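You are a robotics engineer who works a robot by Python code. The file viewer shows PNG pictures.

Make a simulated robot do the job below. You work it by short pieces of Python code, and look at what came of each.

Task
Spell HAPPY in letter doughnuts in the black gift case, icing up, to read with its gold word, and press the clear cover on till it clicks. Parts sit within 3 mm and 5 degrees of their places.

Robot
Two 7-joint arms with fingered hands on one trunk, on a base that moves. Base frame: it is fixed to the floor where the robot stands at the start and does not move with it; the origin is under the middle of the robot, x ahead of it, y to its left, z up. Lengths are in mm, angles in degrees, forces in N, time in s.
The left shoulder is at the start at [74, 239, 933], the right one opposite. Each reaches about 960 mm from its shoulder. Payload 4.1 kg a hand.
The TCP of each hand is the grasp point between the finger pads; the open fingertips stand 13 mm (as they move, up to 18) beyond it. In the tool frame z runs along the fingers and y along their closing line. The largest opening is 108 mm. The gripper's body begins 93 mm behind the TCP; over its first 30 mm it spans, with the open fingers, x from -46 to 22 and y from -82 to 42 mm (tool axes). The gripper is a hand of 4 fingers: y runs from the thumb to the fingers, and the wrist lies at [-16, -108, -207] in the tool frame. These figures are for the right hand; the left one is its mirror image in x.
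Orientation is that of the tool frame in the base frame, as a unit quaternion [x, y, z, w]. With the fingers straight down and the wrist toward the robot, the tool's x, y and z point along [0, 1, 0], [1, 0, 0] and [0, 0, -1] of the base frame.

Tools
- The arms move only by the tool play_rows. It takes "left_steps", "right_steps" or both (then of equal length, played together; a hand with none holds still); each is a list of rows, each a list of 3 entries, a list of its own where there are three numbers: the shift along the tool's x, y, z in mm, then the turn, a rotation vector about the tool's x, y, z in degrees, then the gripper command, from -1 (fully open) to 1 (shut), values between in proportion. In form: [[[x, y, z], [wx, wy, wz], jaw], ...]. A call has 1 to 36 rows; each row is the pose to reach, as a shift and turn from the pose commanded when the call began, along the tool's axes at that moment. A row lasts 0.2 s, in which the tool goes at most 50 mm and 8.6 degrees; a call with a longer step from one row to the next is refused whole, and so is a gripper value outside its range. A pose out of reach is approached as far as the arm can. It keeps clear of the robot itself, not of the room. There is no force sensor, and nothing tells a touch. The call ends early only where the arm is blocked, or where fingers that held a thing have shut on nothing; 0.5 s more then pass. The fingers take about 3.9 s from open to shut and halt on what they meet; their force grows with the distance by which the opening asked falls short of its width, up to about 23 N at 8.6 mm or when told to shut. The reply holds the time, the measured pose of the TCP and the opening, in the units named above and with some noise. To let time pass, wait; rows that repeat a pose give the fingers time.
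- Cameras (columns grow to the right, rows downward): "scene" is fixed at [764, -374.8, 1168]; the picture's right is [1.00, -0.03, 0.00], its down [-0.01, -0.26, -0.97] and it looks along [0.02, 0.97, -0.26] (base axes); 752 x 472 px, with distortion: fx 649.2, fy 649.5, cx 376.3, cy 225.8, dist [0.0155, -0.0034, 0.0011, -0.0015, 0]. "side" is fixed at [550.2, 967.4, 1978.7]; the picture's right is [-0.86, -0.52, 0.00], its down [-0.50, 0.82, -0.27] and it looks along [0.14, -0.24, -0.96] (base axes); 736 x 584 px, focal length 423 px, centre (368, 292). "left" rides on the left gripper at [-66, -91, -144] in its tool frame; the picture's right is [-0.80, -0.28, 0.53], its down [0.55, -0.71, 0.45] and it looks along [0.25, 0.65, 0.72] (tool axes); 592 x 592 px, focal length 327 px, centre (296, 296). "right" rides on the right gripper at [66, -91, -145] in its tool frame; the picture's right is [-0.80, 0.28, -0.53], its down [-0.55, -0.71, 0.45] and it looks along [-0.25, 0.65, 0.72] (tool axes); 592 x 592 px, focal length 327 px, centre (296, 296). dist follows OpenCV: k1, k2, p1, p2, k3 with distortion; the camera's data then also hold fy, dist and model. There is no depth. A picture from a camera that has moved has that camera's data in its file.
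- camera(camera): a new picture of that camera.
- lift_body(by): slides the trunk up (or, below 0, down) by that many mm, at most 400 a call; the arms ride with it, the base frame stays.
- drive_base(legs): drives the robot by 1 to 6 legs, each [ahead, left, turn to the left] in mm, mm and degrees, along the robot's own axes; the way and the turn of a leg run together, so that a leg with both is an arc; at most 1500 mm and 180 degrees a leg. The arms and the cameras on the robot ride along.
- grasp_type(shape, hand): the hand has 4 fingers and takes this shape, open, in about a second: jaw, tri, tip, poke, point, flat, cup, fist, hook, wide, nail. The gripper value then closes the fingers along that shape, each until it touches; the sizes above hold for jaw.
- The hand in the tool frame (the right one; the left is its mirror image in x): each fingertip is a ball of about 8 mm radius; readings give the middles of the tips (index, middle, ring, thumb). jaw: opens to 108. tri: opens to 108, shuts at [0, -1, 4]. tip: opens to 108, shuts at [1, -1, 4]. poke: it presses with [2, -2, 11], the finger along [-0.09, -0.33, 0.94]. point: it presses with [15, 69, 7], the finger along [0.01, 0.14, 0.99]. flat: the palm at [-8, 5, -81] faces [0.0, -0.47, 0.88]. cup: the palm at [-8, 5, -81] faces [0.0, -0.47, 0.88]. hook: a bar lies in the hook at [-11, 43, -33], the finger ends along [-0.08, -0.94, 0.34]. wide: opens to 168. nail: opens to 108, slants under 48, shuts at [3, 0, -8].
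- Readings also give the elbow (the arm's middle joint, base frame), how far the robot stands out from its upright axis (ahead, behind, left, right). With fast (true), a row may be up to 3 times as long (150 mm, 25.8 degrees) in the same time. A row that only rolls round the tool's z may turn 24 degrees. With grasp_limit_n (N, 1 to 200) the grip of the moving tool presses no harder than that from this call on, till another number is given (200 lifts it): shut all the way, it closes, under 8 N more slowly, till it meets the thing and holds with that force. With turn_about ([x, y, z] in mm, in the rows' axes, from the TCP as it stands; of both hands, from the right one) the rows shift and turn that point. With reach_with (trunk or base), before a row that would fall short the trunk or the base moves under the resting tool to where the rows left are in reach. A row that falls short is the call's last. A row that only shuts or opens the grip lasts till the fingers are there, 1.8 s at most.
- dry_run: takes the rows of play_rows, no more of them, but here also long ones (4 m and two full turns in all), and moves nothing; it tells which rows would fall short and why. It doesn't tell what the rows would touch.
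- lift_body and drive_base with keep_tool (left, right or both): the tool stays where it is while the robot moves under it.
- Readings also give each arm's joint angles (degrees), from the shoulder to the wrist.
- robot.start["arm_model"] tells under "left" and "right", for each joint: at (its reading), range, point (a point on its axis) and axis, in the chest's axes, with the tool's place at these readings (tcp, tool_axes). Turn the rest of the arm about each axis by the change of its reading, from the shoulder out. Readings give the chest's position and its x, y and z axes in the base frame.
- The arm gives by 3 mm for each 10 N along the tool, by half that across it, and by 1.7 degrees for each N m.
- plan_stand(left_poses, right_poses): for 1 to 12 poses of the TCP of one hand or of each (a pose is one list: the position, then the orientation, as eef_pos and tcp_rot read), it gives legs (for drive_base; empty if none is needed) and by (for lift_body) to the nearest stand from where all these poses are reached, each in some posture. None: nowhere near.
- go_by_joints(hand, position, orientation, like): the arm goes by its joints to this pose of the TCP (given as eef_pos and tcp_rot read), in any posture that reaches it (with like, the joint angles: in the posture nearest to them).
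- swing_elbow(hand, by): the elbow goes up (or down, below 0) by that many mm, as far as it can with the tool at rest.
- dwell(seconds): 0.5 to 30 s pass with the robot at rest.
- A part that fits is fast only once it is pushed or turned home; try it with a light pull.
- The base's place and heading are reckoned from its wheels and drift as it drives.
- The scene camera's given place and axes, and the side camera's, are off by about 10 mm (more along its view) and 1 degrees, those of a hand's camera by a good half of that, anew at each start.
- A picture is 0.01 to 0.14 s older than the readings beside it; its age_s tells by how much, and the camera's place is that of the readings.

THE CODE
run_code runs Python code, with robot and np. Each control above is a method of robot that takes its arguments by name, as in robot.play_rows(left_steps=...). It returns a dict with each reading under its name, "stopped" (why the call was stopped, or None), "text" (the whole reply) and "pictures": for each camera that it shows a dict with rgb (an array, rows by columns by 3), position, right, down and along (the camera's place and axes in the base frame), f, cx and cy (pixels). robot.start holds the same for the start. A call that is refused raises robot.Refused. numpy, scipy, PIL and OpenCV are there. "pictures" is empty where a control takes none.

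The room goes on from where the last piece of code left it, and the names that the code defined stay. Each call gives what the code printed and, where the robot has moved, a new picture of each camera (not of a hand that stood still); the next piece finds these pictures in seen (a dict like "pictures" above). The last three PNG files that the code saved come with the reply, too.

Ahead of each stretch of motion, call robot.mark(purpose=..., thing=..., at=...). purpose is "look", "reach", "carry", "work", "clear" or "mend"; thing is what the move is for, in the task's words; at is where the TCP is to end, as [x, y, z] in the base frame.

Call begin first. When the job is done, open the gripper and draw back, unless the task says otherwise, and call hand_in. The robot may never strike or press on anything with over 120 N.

Request:
begin()

```text
The code runs in /workdir/runs/start0.
t: 0.0
left_eef_pos: [432.5, 538.7, 1095.9]
left_tcp_rot: [0.707, 0.707, -0.001, 0.0]
left_grip_width: 107.6
left_shape: jaw
left_fingertips: [[-9.1, 60.6, 4.1], [9.6, 62.4, 3.9], [28.4, 62.0, -0.2], [7.2, -61.0, 1.6]]
left_joint angles: [10.0, 103.9, 42.2, 103.6, 103.9, -100.9, 25.2]
left_elbow: [96.8, 604.8, 1049.5]
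right_eef_pos: [670.0, 70.0, 1090.2]
right_tcp_rot: [0.708, 0.707, -0.001, 0.0]
right_grip_width: 107.8
right_shape: jaw
right_fingertips: [[9.1, 60.6, 4.4], [-9.6, 61.5, 3.7], [-27.9, 62.4, -0.4], [-7.2, -61.1, 1.6]]
right_joint angles: [108.3, 23.0, -48.2, 75.8, 65.1, -108.6, 67.3]
right_elbow: [448.6, -204.3, 1098.5]
trunk travel left (down, up): [-440.0, 500.0]
robot x, y, heading: [-0.8, 4.9, -0.4]
stands out: [753.0, 289.0, 680.0, 301.0]
chest position: [3.2, 2.8, 931.9]
chest axes: [[1.0, 0.0, -0.0034], [0.0, 1.0, -0.0024], [0.0034, 0.0024, 1.0]]
at 0 s; pictures: scene, right, left, side
```

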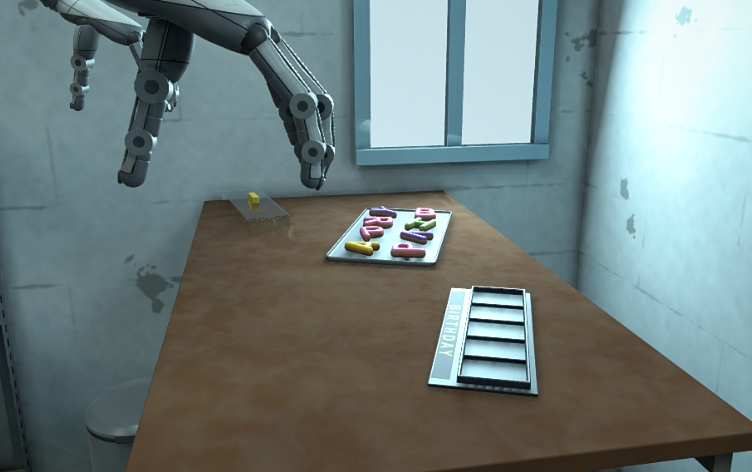

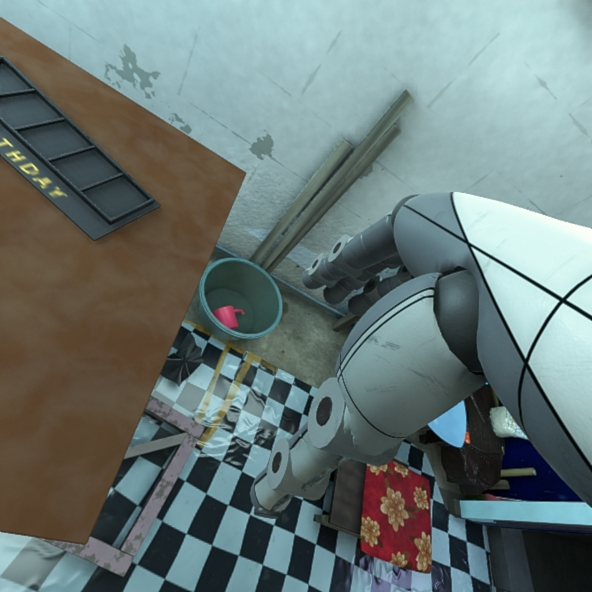

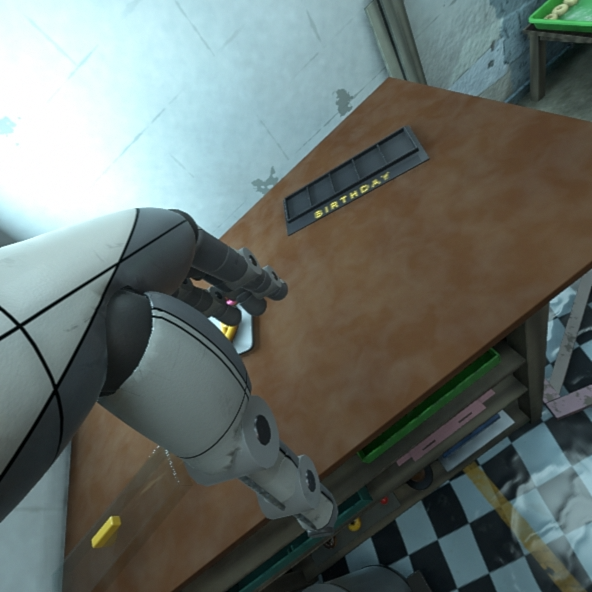

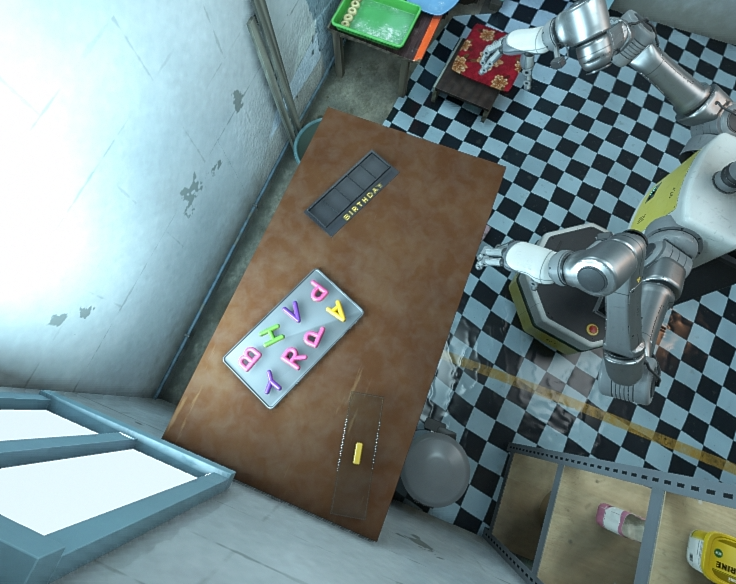

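```python
import numpy as np, cv2, os
from PIL import Image
S=robot.start
print({k:v for k,v in S.items() if k not in('pictures','text')})
for k,p in S['pictures'].items():
    print(k,{a:b for a,b in p.items() if a!='rgb'})
print(os.getcwd(),os.listdir('.'))
def crop(p,box,s,name):
    im=Image.fromarray(p['rgb'] if isinstance(p,dict) else p).crop(box)
    im=im.resize((int(im.width*s),int(im.height*s)),Image.LANCZOS); im.save(name); return im
crop(S['pictures']['side'],(210,255,380,425),6,'a.png')
crop(S['pictures']['scene'],(310,190,470,280),7,'b.png')
crop(S['pictures']['side'],(290,135,410,245),8,'c.png')
```

```text
{'stopped': None, 't': 0.0, 'left_eef_pos': [432.5, 538.7, 1095.9], 'left_tcp_rot': [0.707, 0.707, -0.001, 0.0], 'left_grip_width': 107.6, 'left_shape': 'jaw', 'left_fingertips': [[-9.1, 60.6, 4.1], [9.6, 62.4, 3.9], [28.4, 62.0, -0.2], [7.2, -61.0, 1.6]], 'left_joint angles': [10.0, 103.9, 42.2, 103.6, 103.9, -100.9, 25.2], 'left_elbow': [96.8, 604.8, 1049.5], 'right_eef_pos': [670.0, 70.0, 1090.2], 'right_tcp_rot': [0.708, 0.707, -0.001, 0.0], 'right_grip_width': 107.8, 'right_shape': 'jaw', 'right_fingertips': [[9.1, 60.6, 4.4], [-9.6, 61.5, 3.7], [-27.9, 62.4, -0.4], [-7.2, -61.1, 1.6]], 'right_joint angles': [108.3, 23.0, -48.2, 75.8, 65.1, -108.6, 67.3], 'right_elbow': [448.6, -204.3, 1098.5], 'trunk travel left (down, up)': [-440.0, 500.0], 'robot x, y, heading': [-0.8, 4.9, -0.4], 'stands out': [753.0, 289.0, 680.0, 301.0], 'chest position': [3.2, 2.8, 931.9], 'chest axes': [[1.0, 0.0, -0.0034], [0.0, 1.0, -0.0024], [0.0034, 0.0024, 1.0]], 'arm_model': {'left': {'at': [9.99, 103.89, 42.17, 103.64, 103.91, -100.9, 25.22], 'range': [[-66.0, 170.0], [-23.0, 147.0], [-147.0, 147.0], [2.0, 144.0], [-164.0, 164.0], [-115.0, 115.0], [-172.0, 172.0]],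 'point': [[66.8, 163.4, 0.9], [70.6, 236.9, 1.4], [71.6, 348.3, 29.4], [93.4, 602.0, 118.7], [160.7, 585.8, 204.5], [315.6, 550.2, 375.9], [349.0, 550.3, 332.1]], 'axis': [[0.001, -0.9546, -0.2978], [0.9843, -0.0516, 0.1689], [-0.0092, -0.9699, -0.2432], [0.7915, 0.1416, -0.5946], [-0.5918, 0.4211, -0.6874], [-0.3388, -0.9037, -0.262], [-0.6064, -0.0032, 0.7952]], 'slides': [False, False, False, False, False, False, False], 'tcp': [425.0, 534.8, 169.5], 'tool_axes': [[-0.0001, 1.0, 0.0039], [1.0, 0.0001, 0.0057], [0.0057, 0.0039, -1.0]]}, 'right': {'at': [108.32, 23.04, -48.21, 75.75, 65.11, -108.63, 67.31], 'range': [[-66.0, 170.0], [-23.0, 147.0], [-147.0, 147.0], [2.0, 144.0], [-164.0, 164.0], [-115.0, 115.0], [-172.0, 172.0]], 'point': [[66.8, -167.9, 0.1], [87.4, -233.1, 27.3], [195.7, -233.8, 65.5], [444.2, -206.9, 167.4], [484.4, -121.9, 225.0], [554.1, 48.6, 368.9], [587.4, 48.8, 325.1]], 'axis': [[-0.001, -0.9561, 0.2932], [0.3175, -0.2783, -0.9065], [0.9432, -0.0058, 0.3321], [-0.3018, -0.4326, 0.8496], [0.0976, 0.8724, 0.4789], [0.7333, -0.3884, 0.558], [0.6064, 0.0025, -0.7952]], 'slides': [False, False, False, False, False, False, False], 'tcp': [663.5, 65.5, 162.6], 'tool_axes': [[0.0007, 1.0, 0.0037], [1.0, -0.0008, 0.0057], [0.0057, 0.0037, -1.0]]}}}
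scene {'position': array([ 764. , -374.8, 1168. ]), 'right': array([ 0.9997, -0.025 ,  0.    ]), 'down': array([-0.0064, -0.2568, -0.9664]), 'along': array([ 0.0242,  0.9661, -0.2569]), 'f': 649.2, 'cx': 376.3, 'cy': 225.8, 'fy': 649.5, 'dist': array([ 0.0155, -0.0034,  0.0011, -0.0015,  0.    ]), 'model': 'radial', 'age_s': 0.071}
right {'position': array([ 580.3,  136.4, 1234.2]), 'right': array([ 0.2824, -0.7971,  0.5337]), 'down': array([-0.7072, -0.5489, -0.4456]), 'along': array([ 0.6482, -0.2515, -0.7187]), 'f': 326.8, 'cx': 296.0, 'cy': 296.0, 'age_s': 0.038}
left {'position': array([ 340.3,  475.1, 1240.3]), 'right': array([-0.2833, -0.798 , -0.5319]), 'down': array([-0.7056,  0.5491, -0.4478]), 'along': array([ 0.6494,  0.2485, -0.7187]), 'f': 326.8, 'cx': 296.0, 'cy': 296.0, 'age_s': 0.034}
side {'position': array([ 550.2,  967.4, 1978.7]), 'right': array([-0.8564, -0.5163,  0.    ]), 'down': array([-0.4964,  0.8235, -0.2746]), 'along': array([ 0.1418, -0.2352, -0.9616]), 'f': 422.8, 'cx': 368.0, 'cy': 292.0, 'age_s': 0.061}
/workdir/runs/start0 ['now.json', '.link', '.new', '.mark', '.shown', 'printed.txt', 'pics']
at 0 s; pictures: a.png, b.png, c.png
```

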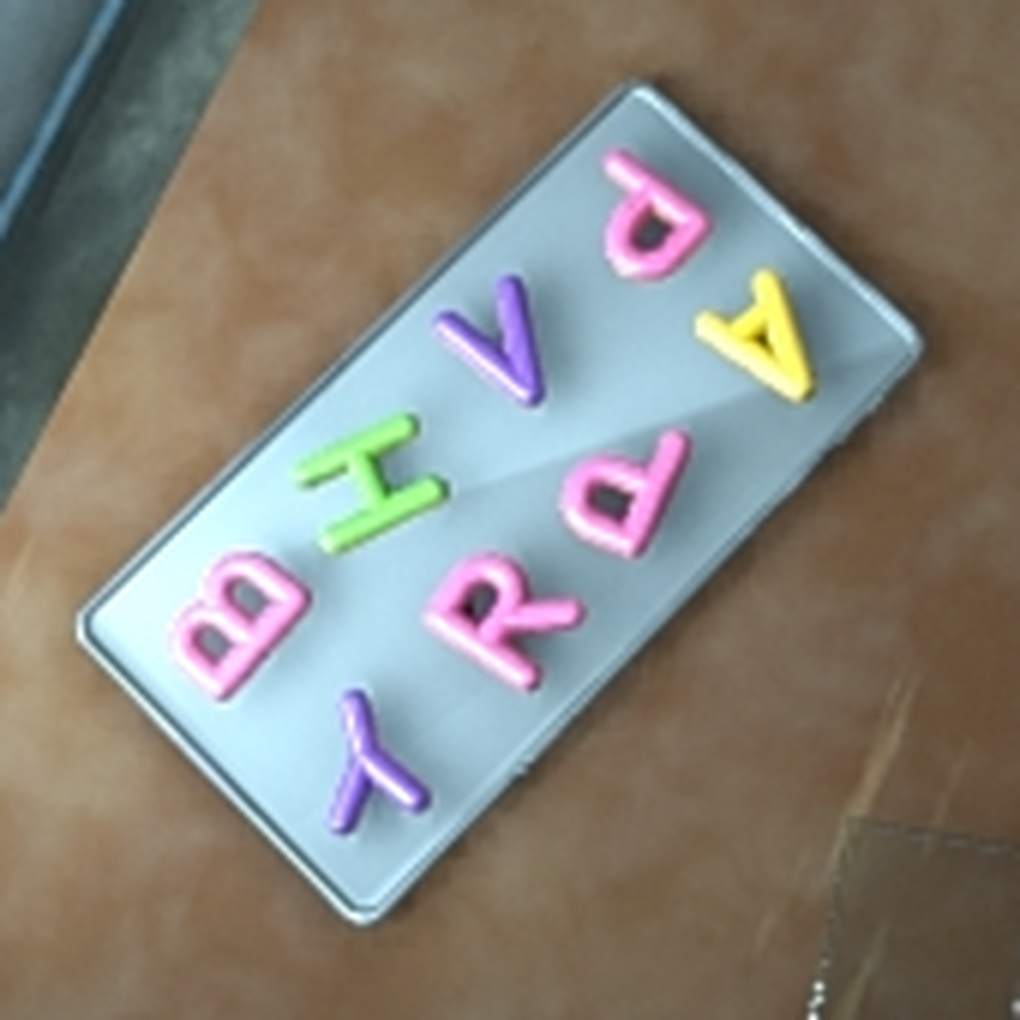

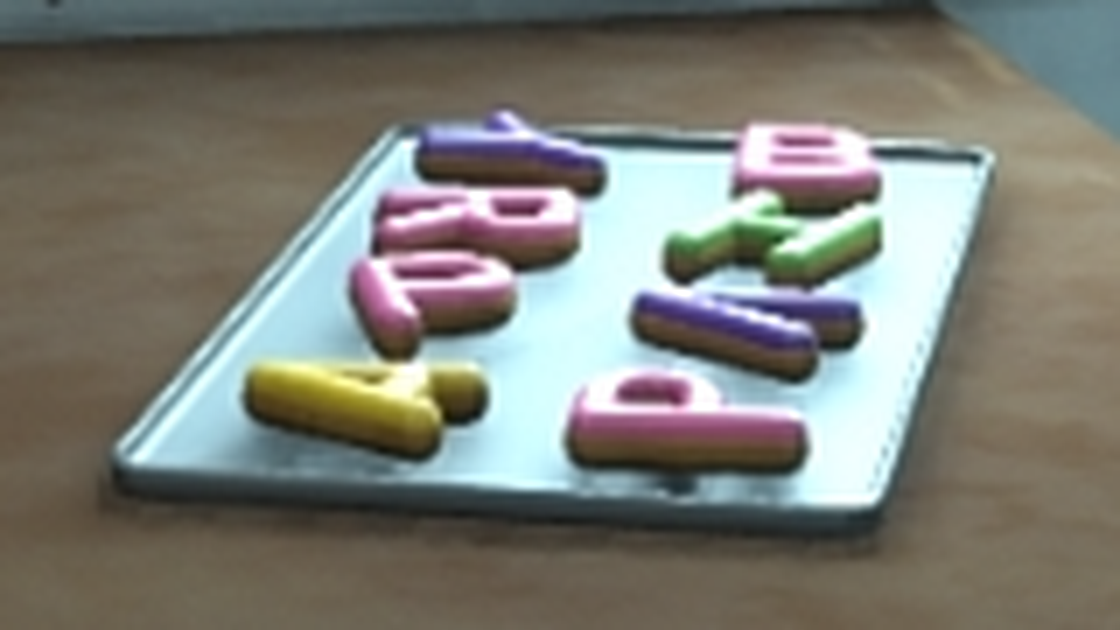

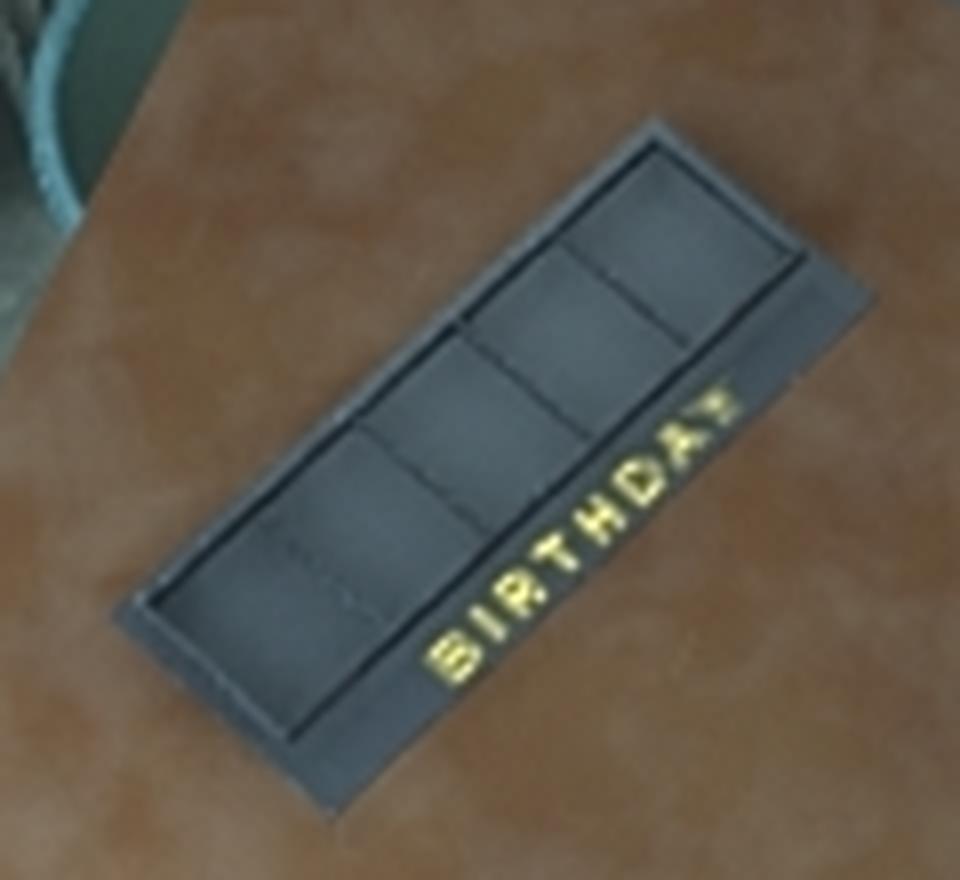

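```python
def grab(cam,n=6):
    ps=[robot.camera(camera=cam)['pictures'][cam] for i in range(n)]
    p=dict(ps[-1]); p['rgb']=np.mean([q['rgb'].astype(float) for q in ps],0).round().astype(np.uint8)
    for k in('position','right','down','along'): p[k]=np.mean([q[k] for q in ps],0)
    return p
P0={c:grab(c) for c in('scene','side','left','right')}
crop(P0['scene'],(415,270,555,410),7,'a.png')
crop(P0['scene'],(200,175,310,245),9,'b.png')
crop(P0['side'],(310,380,410,530),7,'c.png')
r=robot.camera(camera='left'); print(r['text'])
```

```text
taken
at 0 s; pictures: a.png, b.png, c.png
```

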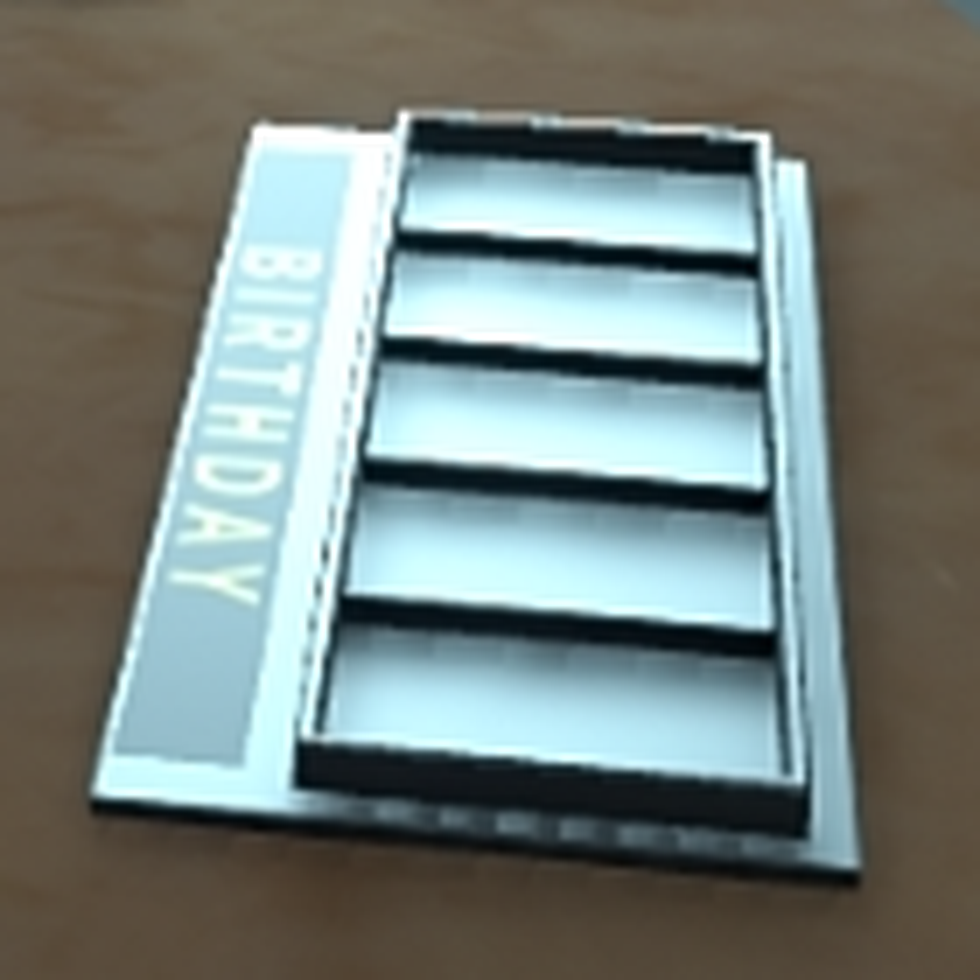

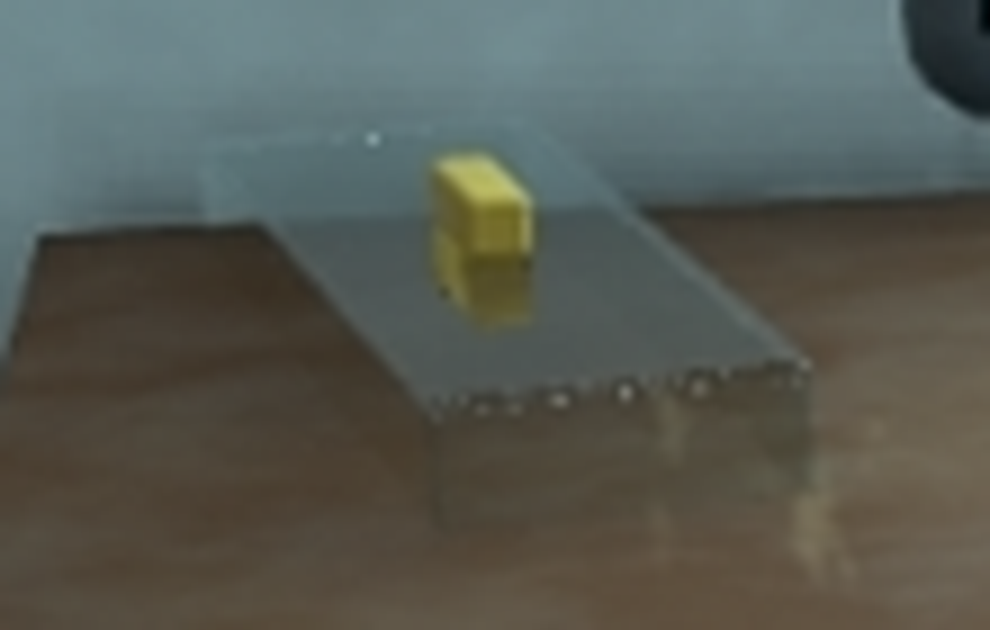

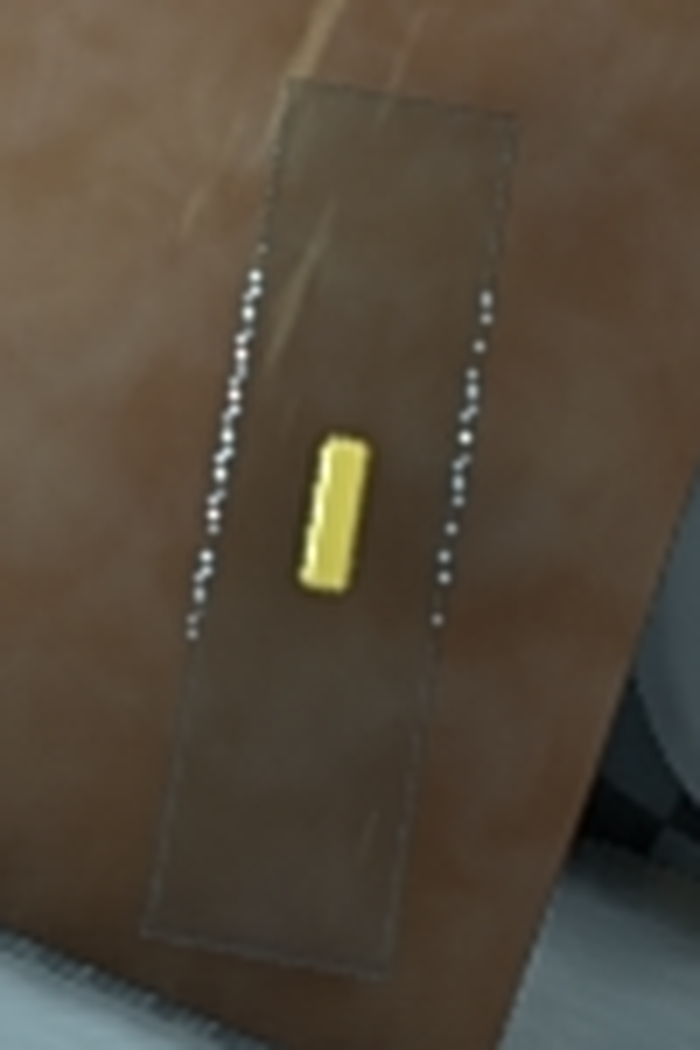

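```python
crop(P0['left'],(270,110,440,250),6,'a.png')
crop(P0['right'],(0,40,180,250),5,'b.png')
crop(P0['left'],(40,420,220,592),6,'c.png')
```

```text
at 0 s; pictures: a.png, b.png, c.png
```

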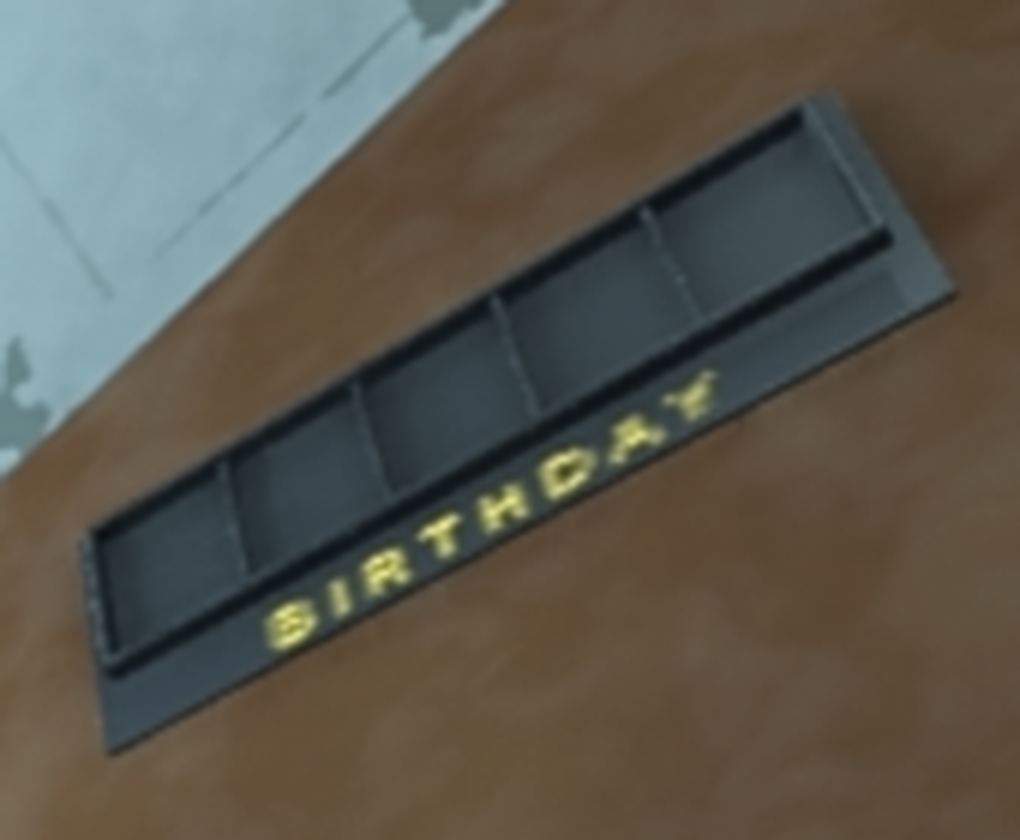

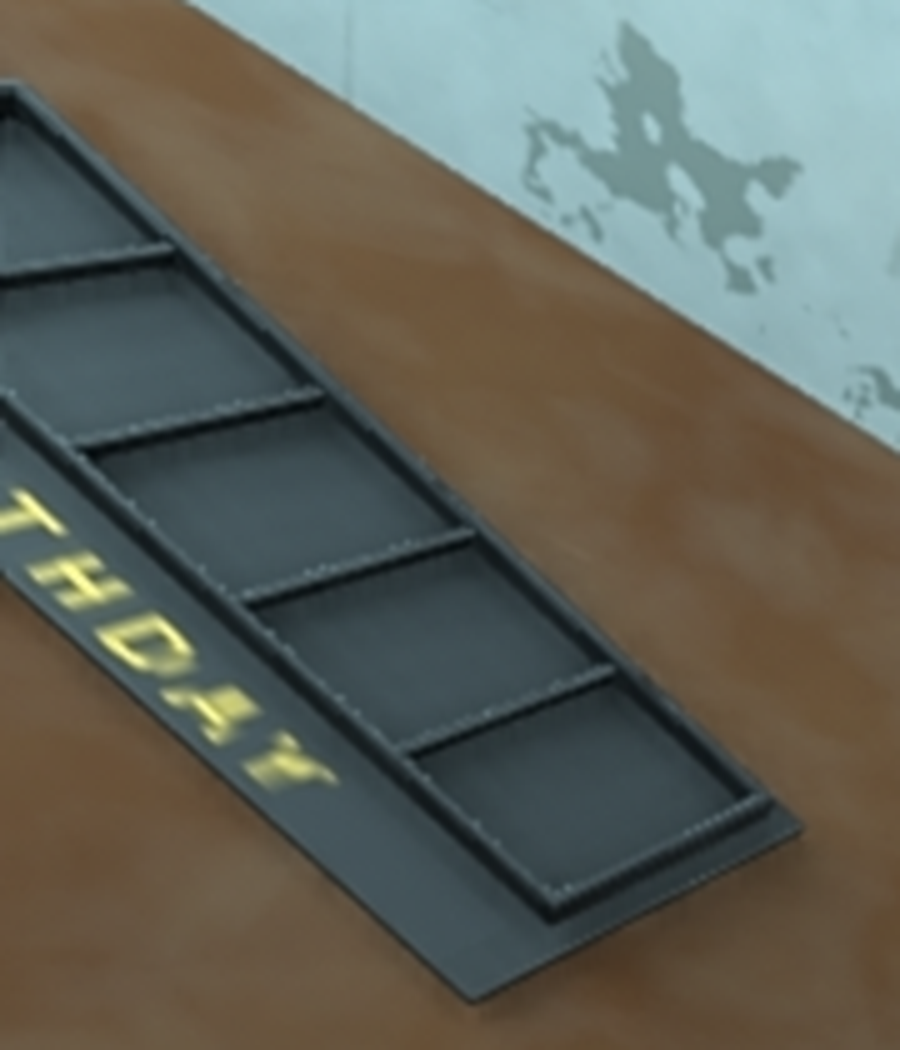

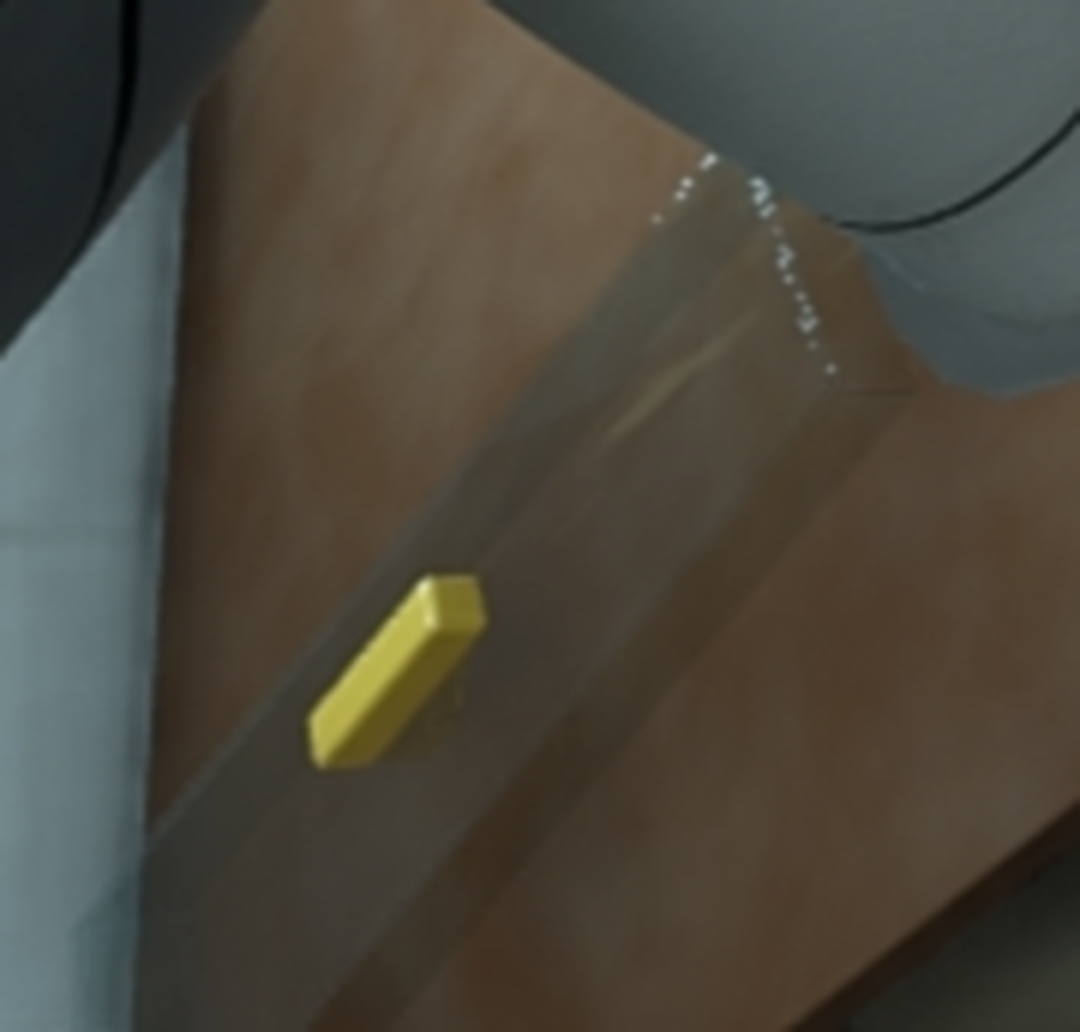

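```python
from scipy.spatial.transform import Rotation as Rot
from scipy.optimize import least_squares
np.set_printoptions(precision=2,suppress=True,linewidth=160)
def camR(p):
    M=np.stack([p['right'],p['down'],p['along']],1); U,_,V=np.linalg.svd(M); return U@V
def proj(p,X):
    X=np.asarray(X,float); c=(X-p['position'])@camR(p)
    x=c[...,0]/c[...,2]; y=c[...,1]/c[...,2]
    if 'dist' in p:
        k1,k2,p1,p2,k3=p['dist']; r2=x*x+y*y; g=1+k1*r2+k2*r2*r2
        x,y=x*g+2*p1*x*y+p2*(r2+2*x*x), y*g+p1*(r2+2*y*y)+2*p2*x*y
    return np.stack([p['f']*x+p['cx'],p.get('fy',p['f'])*y+p['cy']],-1)
def ray(p,uv):
    uv=np.asarray(uv,float)
    x=(uv[...,0]-p['cx'])/p['f']; y=(uv[...,1]-p['cy'])/p.get('fy',p['f'])
    if 'dist' in p:
        k1,k2,p1,p2,k3=p['dist']; x0,y0=x,y
        for i in range(8):
            r2=x*x+y*y; g=1+k1*r2+k2*r2*r2
            x,y=(x0-2*p1*x*y-p2*(r2+2*x*x))/g,(y0-p1*(r2+2*y*y)-2*p2*x*y)/g
    d=np.stack([x,y,np.ones_like(x)],-1)@camR(p).T
    return d/np.linalg.norm(d,axis=-1,keepdims=True)
def onz(p,uv,z):
    d=ray(p,uv); t=(z-p['position'][2])/d[...,2]; return p['position']+d*t[...,None]
def tri(obs):
    A=np.zeros((3,3));b=np.zeros(3)
    for p,uv in obs:
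        d=ray(p,uv);M=np.eye(3)-np.outer(d,d);A+=M;b+=M@p['position']
    X=np.linalg.solve(A,b); return X,[proj(p,X)-uv for p,uv in obs]
def cc(x0,y0,s): return lambda X,Y:np.array([x0+X/s,y0+Y/s])
sc=cc(415,270,7); sd=cc(290,135,8); lf=cc(270,110,6); rt=cc(0,40,5)
sct=cc(310,190,7); sdt=cc(210,255,6); scc=cc(200,175,9); sdc=cc(310,380,7); lfc=cc(40,420,6)
OBS={
'plate_nl':{'scene':sc(254,124),'side':sd(332,820),'left':lf(110,752)},
'plate_nr':{'scene':sc(90,795),'side':sd(880,295),'left':lf(957,289),'right':rt(474,998)},
'plate_fr':{'scene':sc(861,868),'side':sd(657,116),'left':lf(835,92),'right':rt(804,826)},
'plate_fl':{'scene':sc(806,161),'side':sd(110,620)},
'tab_fr':{'side':np.array([329,108.5]),'left':np.array([388.5,77.5]),'right':np.array([246.5,173.5])},
'tab_nr':{'side':np.array([504.5,167.5]),'right':np.array([87,544.])},
'tab_nl':{'side':np.array([378.5,541]),'scene':scc(40,238)},
'tab_fl':{'side':np.array([163,438.]),'scene':np.array([443.5,191])},
'grip':{'scene':scc(482,180),'side':sdc(335,513),'left':lfc(372,672)},
'A_tip':{'scene':sct(262,375),'side':sdt(800,385)},
'P_foot':{'scene':sct(790,422),'side':sdt(617,163)},
}
for k,o in OBS.items():
    X,e=tri([(P0[c],uv) for c,uv in o.items()]); print(k,X,np.array(e).ravel())
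```

```text
plate_nl [904.   592.39 803.16] [-2.14  3.16  0.05  0.64 -1.91 -2.73]
plate_nr [840.44 289.33 800.73] [ 1.06  4.38  0.19 -0.05 -1.39 -4.03 -5.8   1.11]
plate_fr [958.99 263.5  800.3 ] [ 0.76  4.76  0.03 -0.55 -1.39 -4.04 -5.35  1.1 ]
plate_fl [1023.51  565.68  807.56] [-1.82  0.66 -0.74 -0.67]
tab_fr [1173.93  194.38  789.34] [-1.39 -1.78  1.01 -3.46 -5.44  2.48]
tab_nr [561.72  84.63 772.97] [ 1.25  0.45  2.46 -5.12]
tab_nl [ 373.95 1214.16  811.23] [-0.92 -0.38 -1.   -0.05]
tab_fl [ 979.12 1297.28  815.79] [-1.38 -0.87 -1.51  0.5 ]
grip [ 516.16 1067.45  855.88] [-2.99  1.07  1.1   2.65  0.7  -9.1 ]
A_tip [738.91 788.12 824.8 ] [-0.18  0.03 -0.11 -0.06]
P_foot [873.28 741.27 824.38] [-1.41  0.38 -0.77 -0.52]
at 0 s; pictures: none, as the robot has not moved
```

```python
def adj(p,d):
    q=dict(p); R=camR(p); q['position']=p['position']+R@d[:3]
    R2=R@Rot.from_rotvec(np.radians(d[3:6])).as_matrix()
    q['right'],q['down'],q['along']=R2.T; return q
cams=['scene','side','left','right']; keys=list(OBS)
X0=np.array([tri([(P0[c],uv) for c,uv in OBS[k].items()])[0] for k in keys])
def res(v):
    C={c:adj(P0[c],v[6*i:6*i+6]) for i,c in enumerate(cams)}; zt=v[24]; X=v[25:].reshape(-1,3); r=[]
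    for i,c in enumerate(cams):
        s=1 if i<2 else .55
        r+=list(v[6*i:6*i+6]/(s*np.array([6,6,10,.6,.6,.6])))
    for k,x in zip(keys,X):
        for c,uv in OBS[k].items(): r+=list((proj(C[c],x)-uv)/(.5 if k.startswith('plate') else 1))
        if k.startswith('tab'): r.append((x[2]-zt)/.5)
        if k.startswith('plate'): r.append((x[2]-zt-3)/.5)
    return np.array(r)
o=least_squares(res,np.r_[np.zeros(24),800,X0.ravel()]); v=o.x
print(o.cost,v[:24].reshape(4,6),v[24]); 
for k,x in zip(keys,v[25:].reshape(-1,3)): print(k,x)
C0={c:adj(P0[c],v[6*i:6*i+6]) for i,c in enumerate(cams)}; ZT=v[24]
def top(p,cx,cy,z,w,h,s,yaw=0,grid=50):
    # picture up = direction yaw (x ahead), picture right = -y
    U,V=np.meshgrid((np.arange(int(w*s))+.5)/s-w/2,(np.arange(int(h*s))+.5)/s-h/2)
    a=np.radians(yaw); up=np.array([np.cos(a),np.sin(a)]); ri=np.array([np.sin(a),-np.cos(a)])
    X=np.stack([cx+U*ri[0]-V*up[0],cy+U*ri[1]-V*up[1],np.full_like(U,z)],-1)
    uv=(proj(p,X)-.5).astype(np.float32)
    im=cv2.remap(p['rgb'],uv[...,0],uv[...,1],cv2.INTER_CUBIC)
    if grid:
        for u in np.arange(-(w//2//grid)*grid,w/2,grid):
            for vv in np.arange(-(h//2//grid)*grid,h/2,grid):
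                cv2.drawMarker(im,(int((u+w/2)*s),int((vv+h/2)*s)),(255,0,0),cv2.MARKER_CROSS,14 if u==0 and vv==0 else 5,1)
    return im
Image.fromarray(top(C0['side'],700,700,ZT+3,1300,900,1,grid=100)).save('a.png')
Image.fromarray(top(C0['side'],800,900,ZT+15,450,350,2.6)).save('b.png')
Image.fromarray(np.vstack([top(C0[c],930,430,ZT+3,360,150,3,yaw=-12) for c in('scene','right','left')])).save('c.png')
```

```text
11.955849613862734 [[  2.62  -2.98   1.03  -0.43  -0.46   0.2 ]
 [  1.14   1.41 -11.24   0.2    0.34   0.01]
 [ -0.13  -3.47  -0.55   0.7    0.31  -0.11]
 [ -3.5    2.8    2.12  -0.1   -0.24  -0.24]] 803.6884078464874
plate_nl [900.12 582.38 806.74]
plate_nr [834.8  283.02 806.76]
plate_fr [952.06 257.3  806.68]
plate_fl [1017.98  557.2   806.61]
tab_fr [1159.03  191.49  803.62]
tab_nr [555.9   88.96 803.65]
tab_nl [ 363.91 1214.18  803.68]
tab_fl [ 973.88 1298.52  803.77]
grip [ 513.77 1062.32  852.79]
A_tip [732.72 781.69 820.69]
P_foot [868.05 734.33 820.86]
at 0 s; pictures: a.png, b.png, c.png
```

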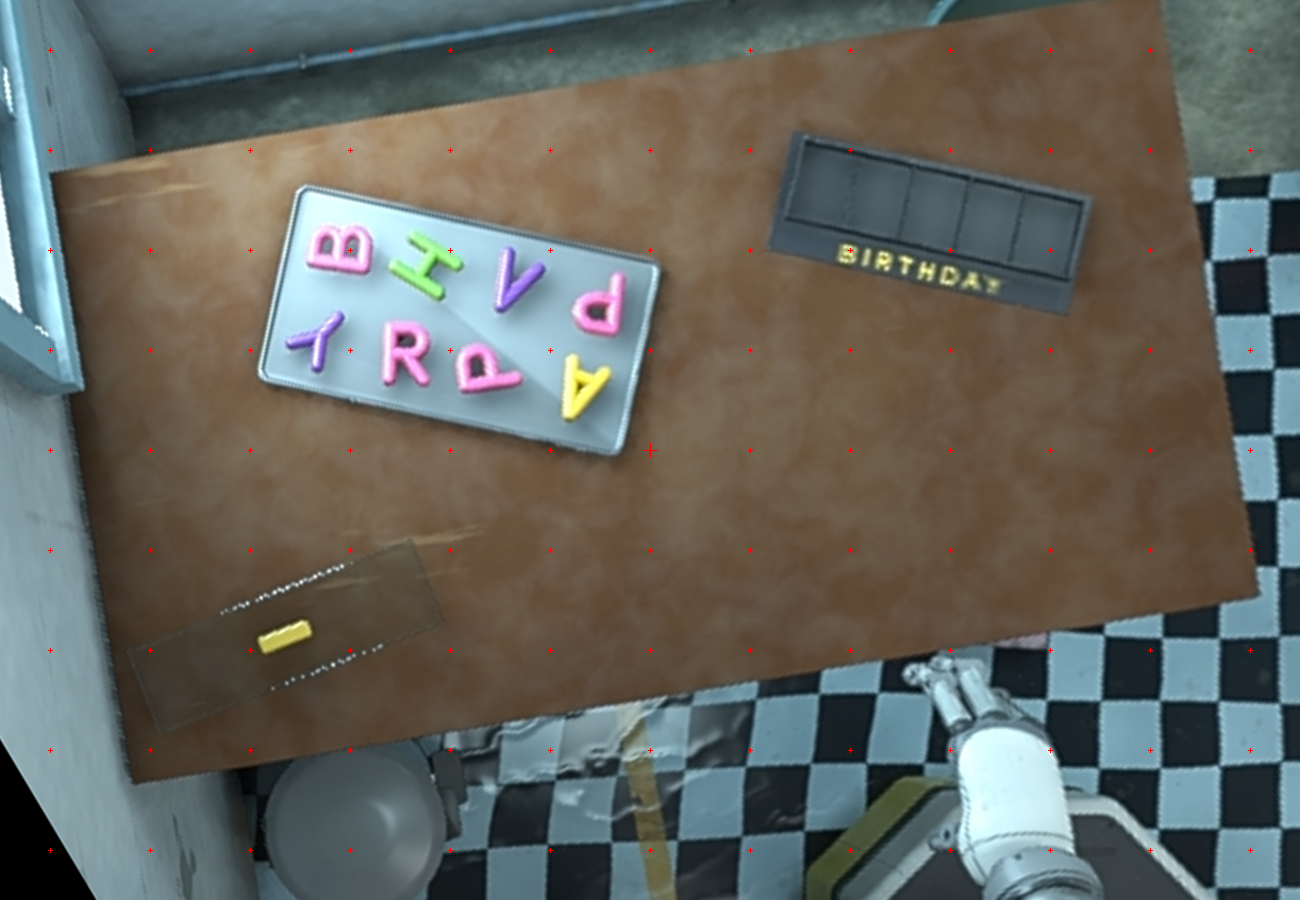

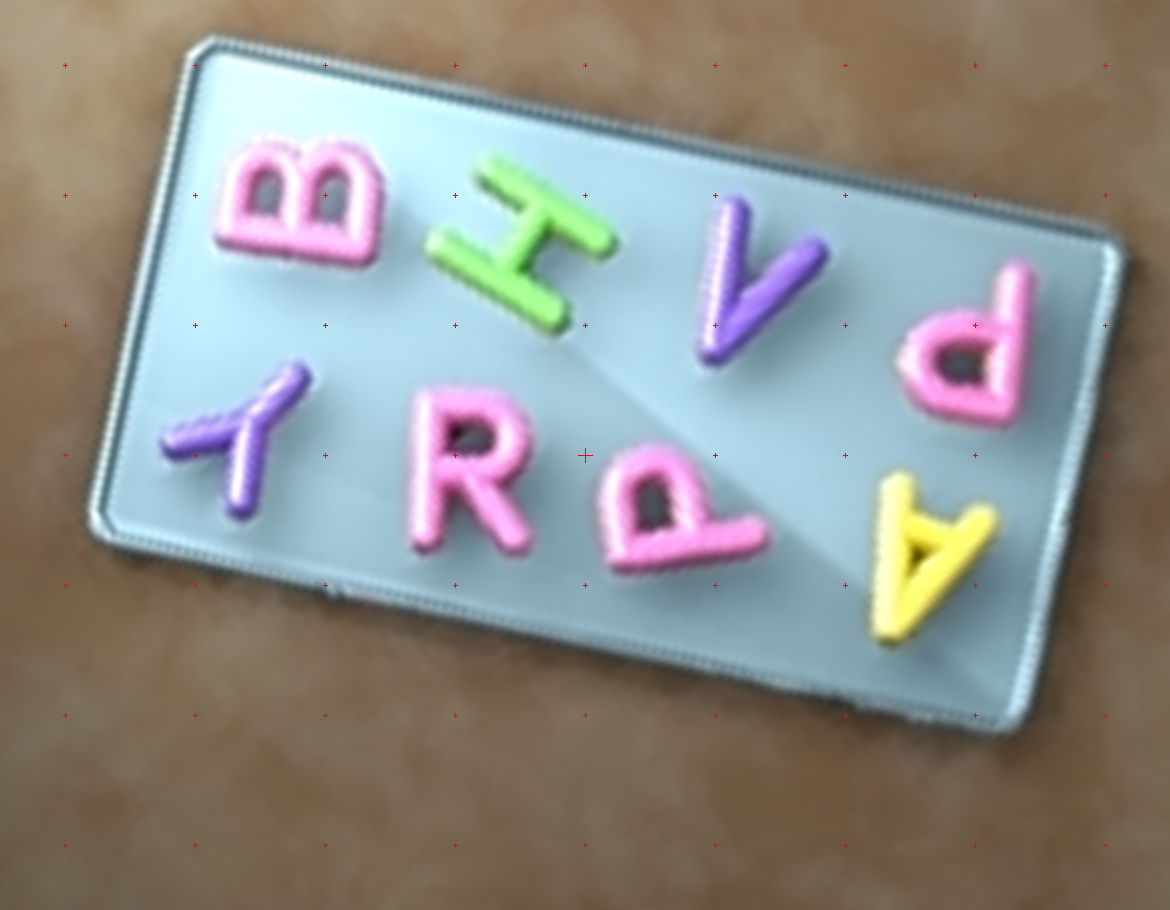

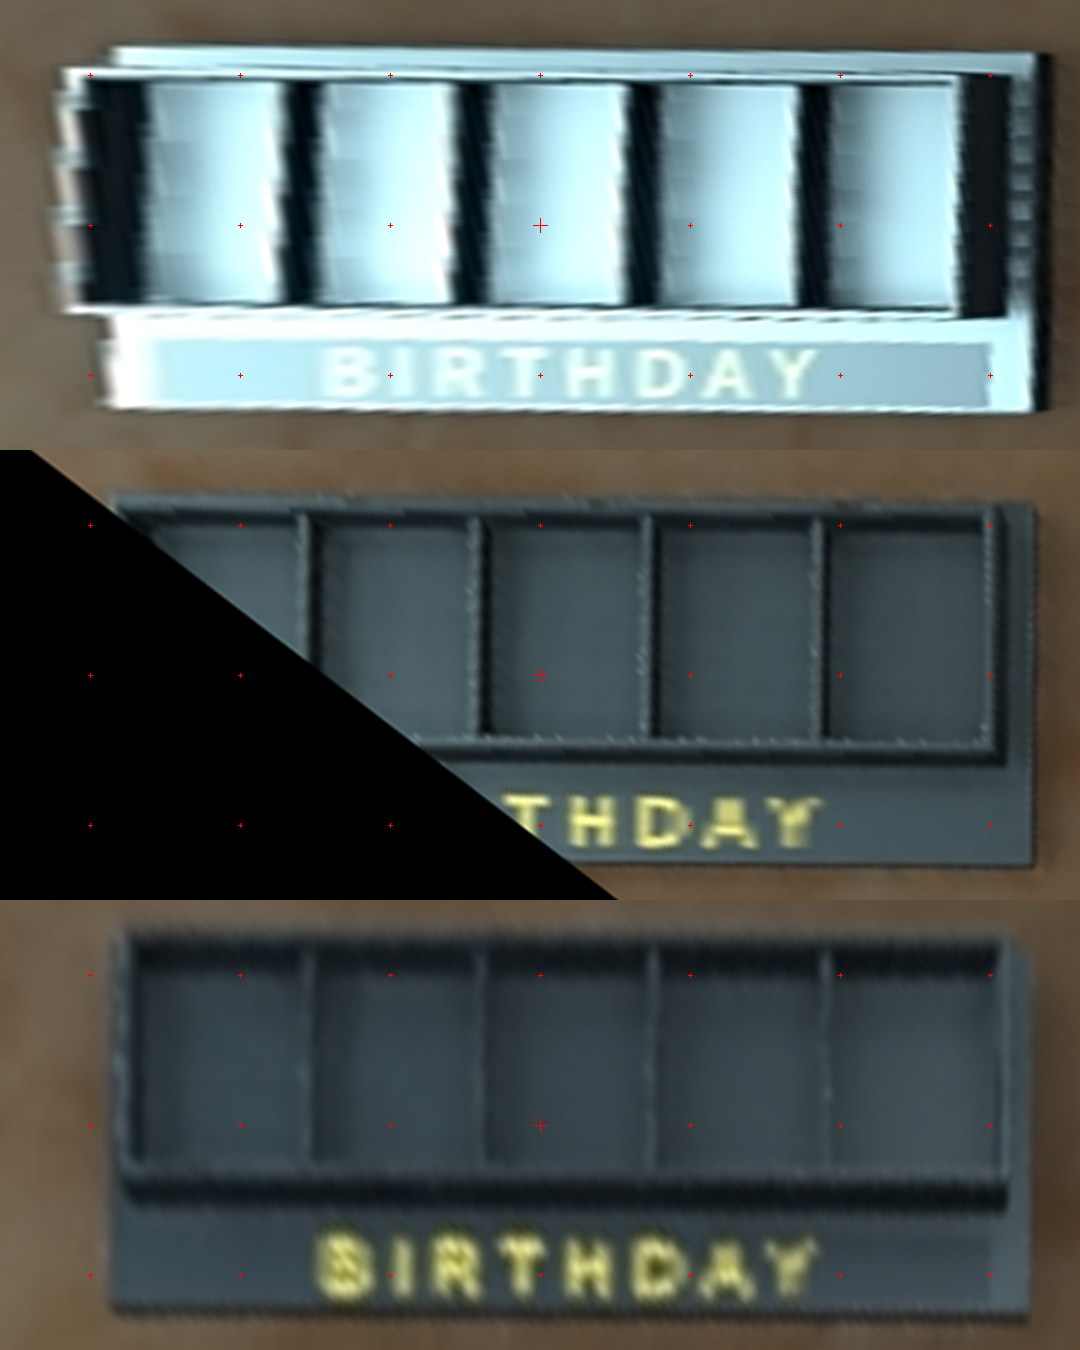

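```python
Image.fromarray(top(C0['side'],200,500,0,2000,1400,.6,grid=100)).save('a.png')
crop(P0['side'],(380,150,736,584),2.6,'b.png')
crop(P0['left'],(200,250,592,592),2.8,'c.png')
AM=S['arm_model']
def fk(q,hand='left',full=False):
    m=AM[hand]; R=np.eye(3); t=np.zeros(3); pts=[]
    for i in range(7):
        a=np.array(m['axis'][i]); p=np.array(m['point'][i]); pts.append(R@p+t)
        Ri=Rot.from_rotvec(a/np.linalg.norm(a)*np.radians(q[i]-m['at'][i])).as_matrix()
        t=t+R@(p-Ri@p); R=R@Ri
    out=(R@np.array(m['tcp'])+t, R@np.array(m['tool_axes']).T)
    return out+(np.array(pts),) if full else out
def Rz(a): return Rot.from_euler('z',a,degrees=True).as_matrix()
RD=np.array([[0,1,0],[1,0,0],[0,0,-1.]]).T
def Rh(psi): return Rz(psi)@RD
def quat(R): return [float(x) for x in Rot.from_matrix(R).as_quat()]
poses=[(881,924,820,56),(757,773,820,68),(810,1030,820,48),(835,750,820,84),(835,750,820,134),(775,870,820,100),(965,528,820,-12),(916,305,820,-102),(953,472,820,-102),(514,1062,850,21),(940,417,850,-12)]
print(robot.plan_stand(left_poses=[list(p[:3])+quat(Rh(p[3])) for p in poses]))
print(tri([(C0['side'],np.array([436,469.])),(C0['scene'],np.array([133,408.]))]))
```

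```text
{'stopped': None, 'text': 'legs: [[150.0, 450.0, 0.0], [0.0, 0.0, -60.0]]\nby: 0.0', 'legs': [[150.0, 450.0, 0.0], [0.0, 0.0, -60.0]], 'by': 0.0, 'pictures': {}}
(array([225.49, 999.61, 358.03]), [array([2.14, 0.63]), array([ 3.53, -0.02])])
at 0 s; pictures: scene, side, a.png, b.png, c.png
```

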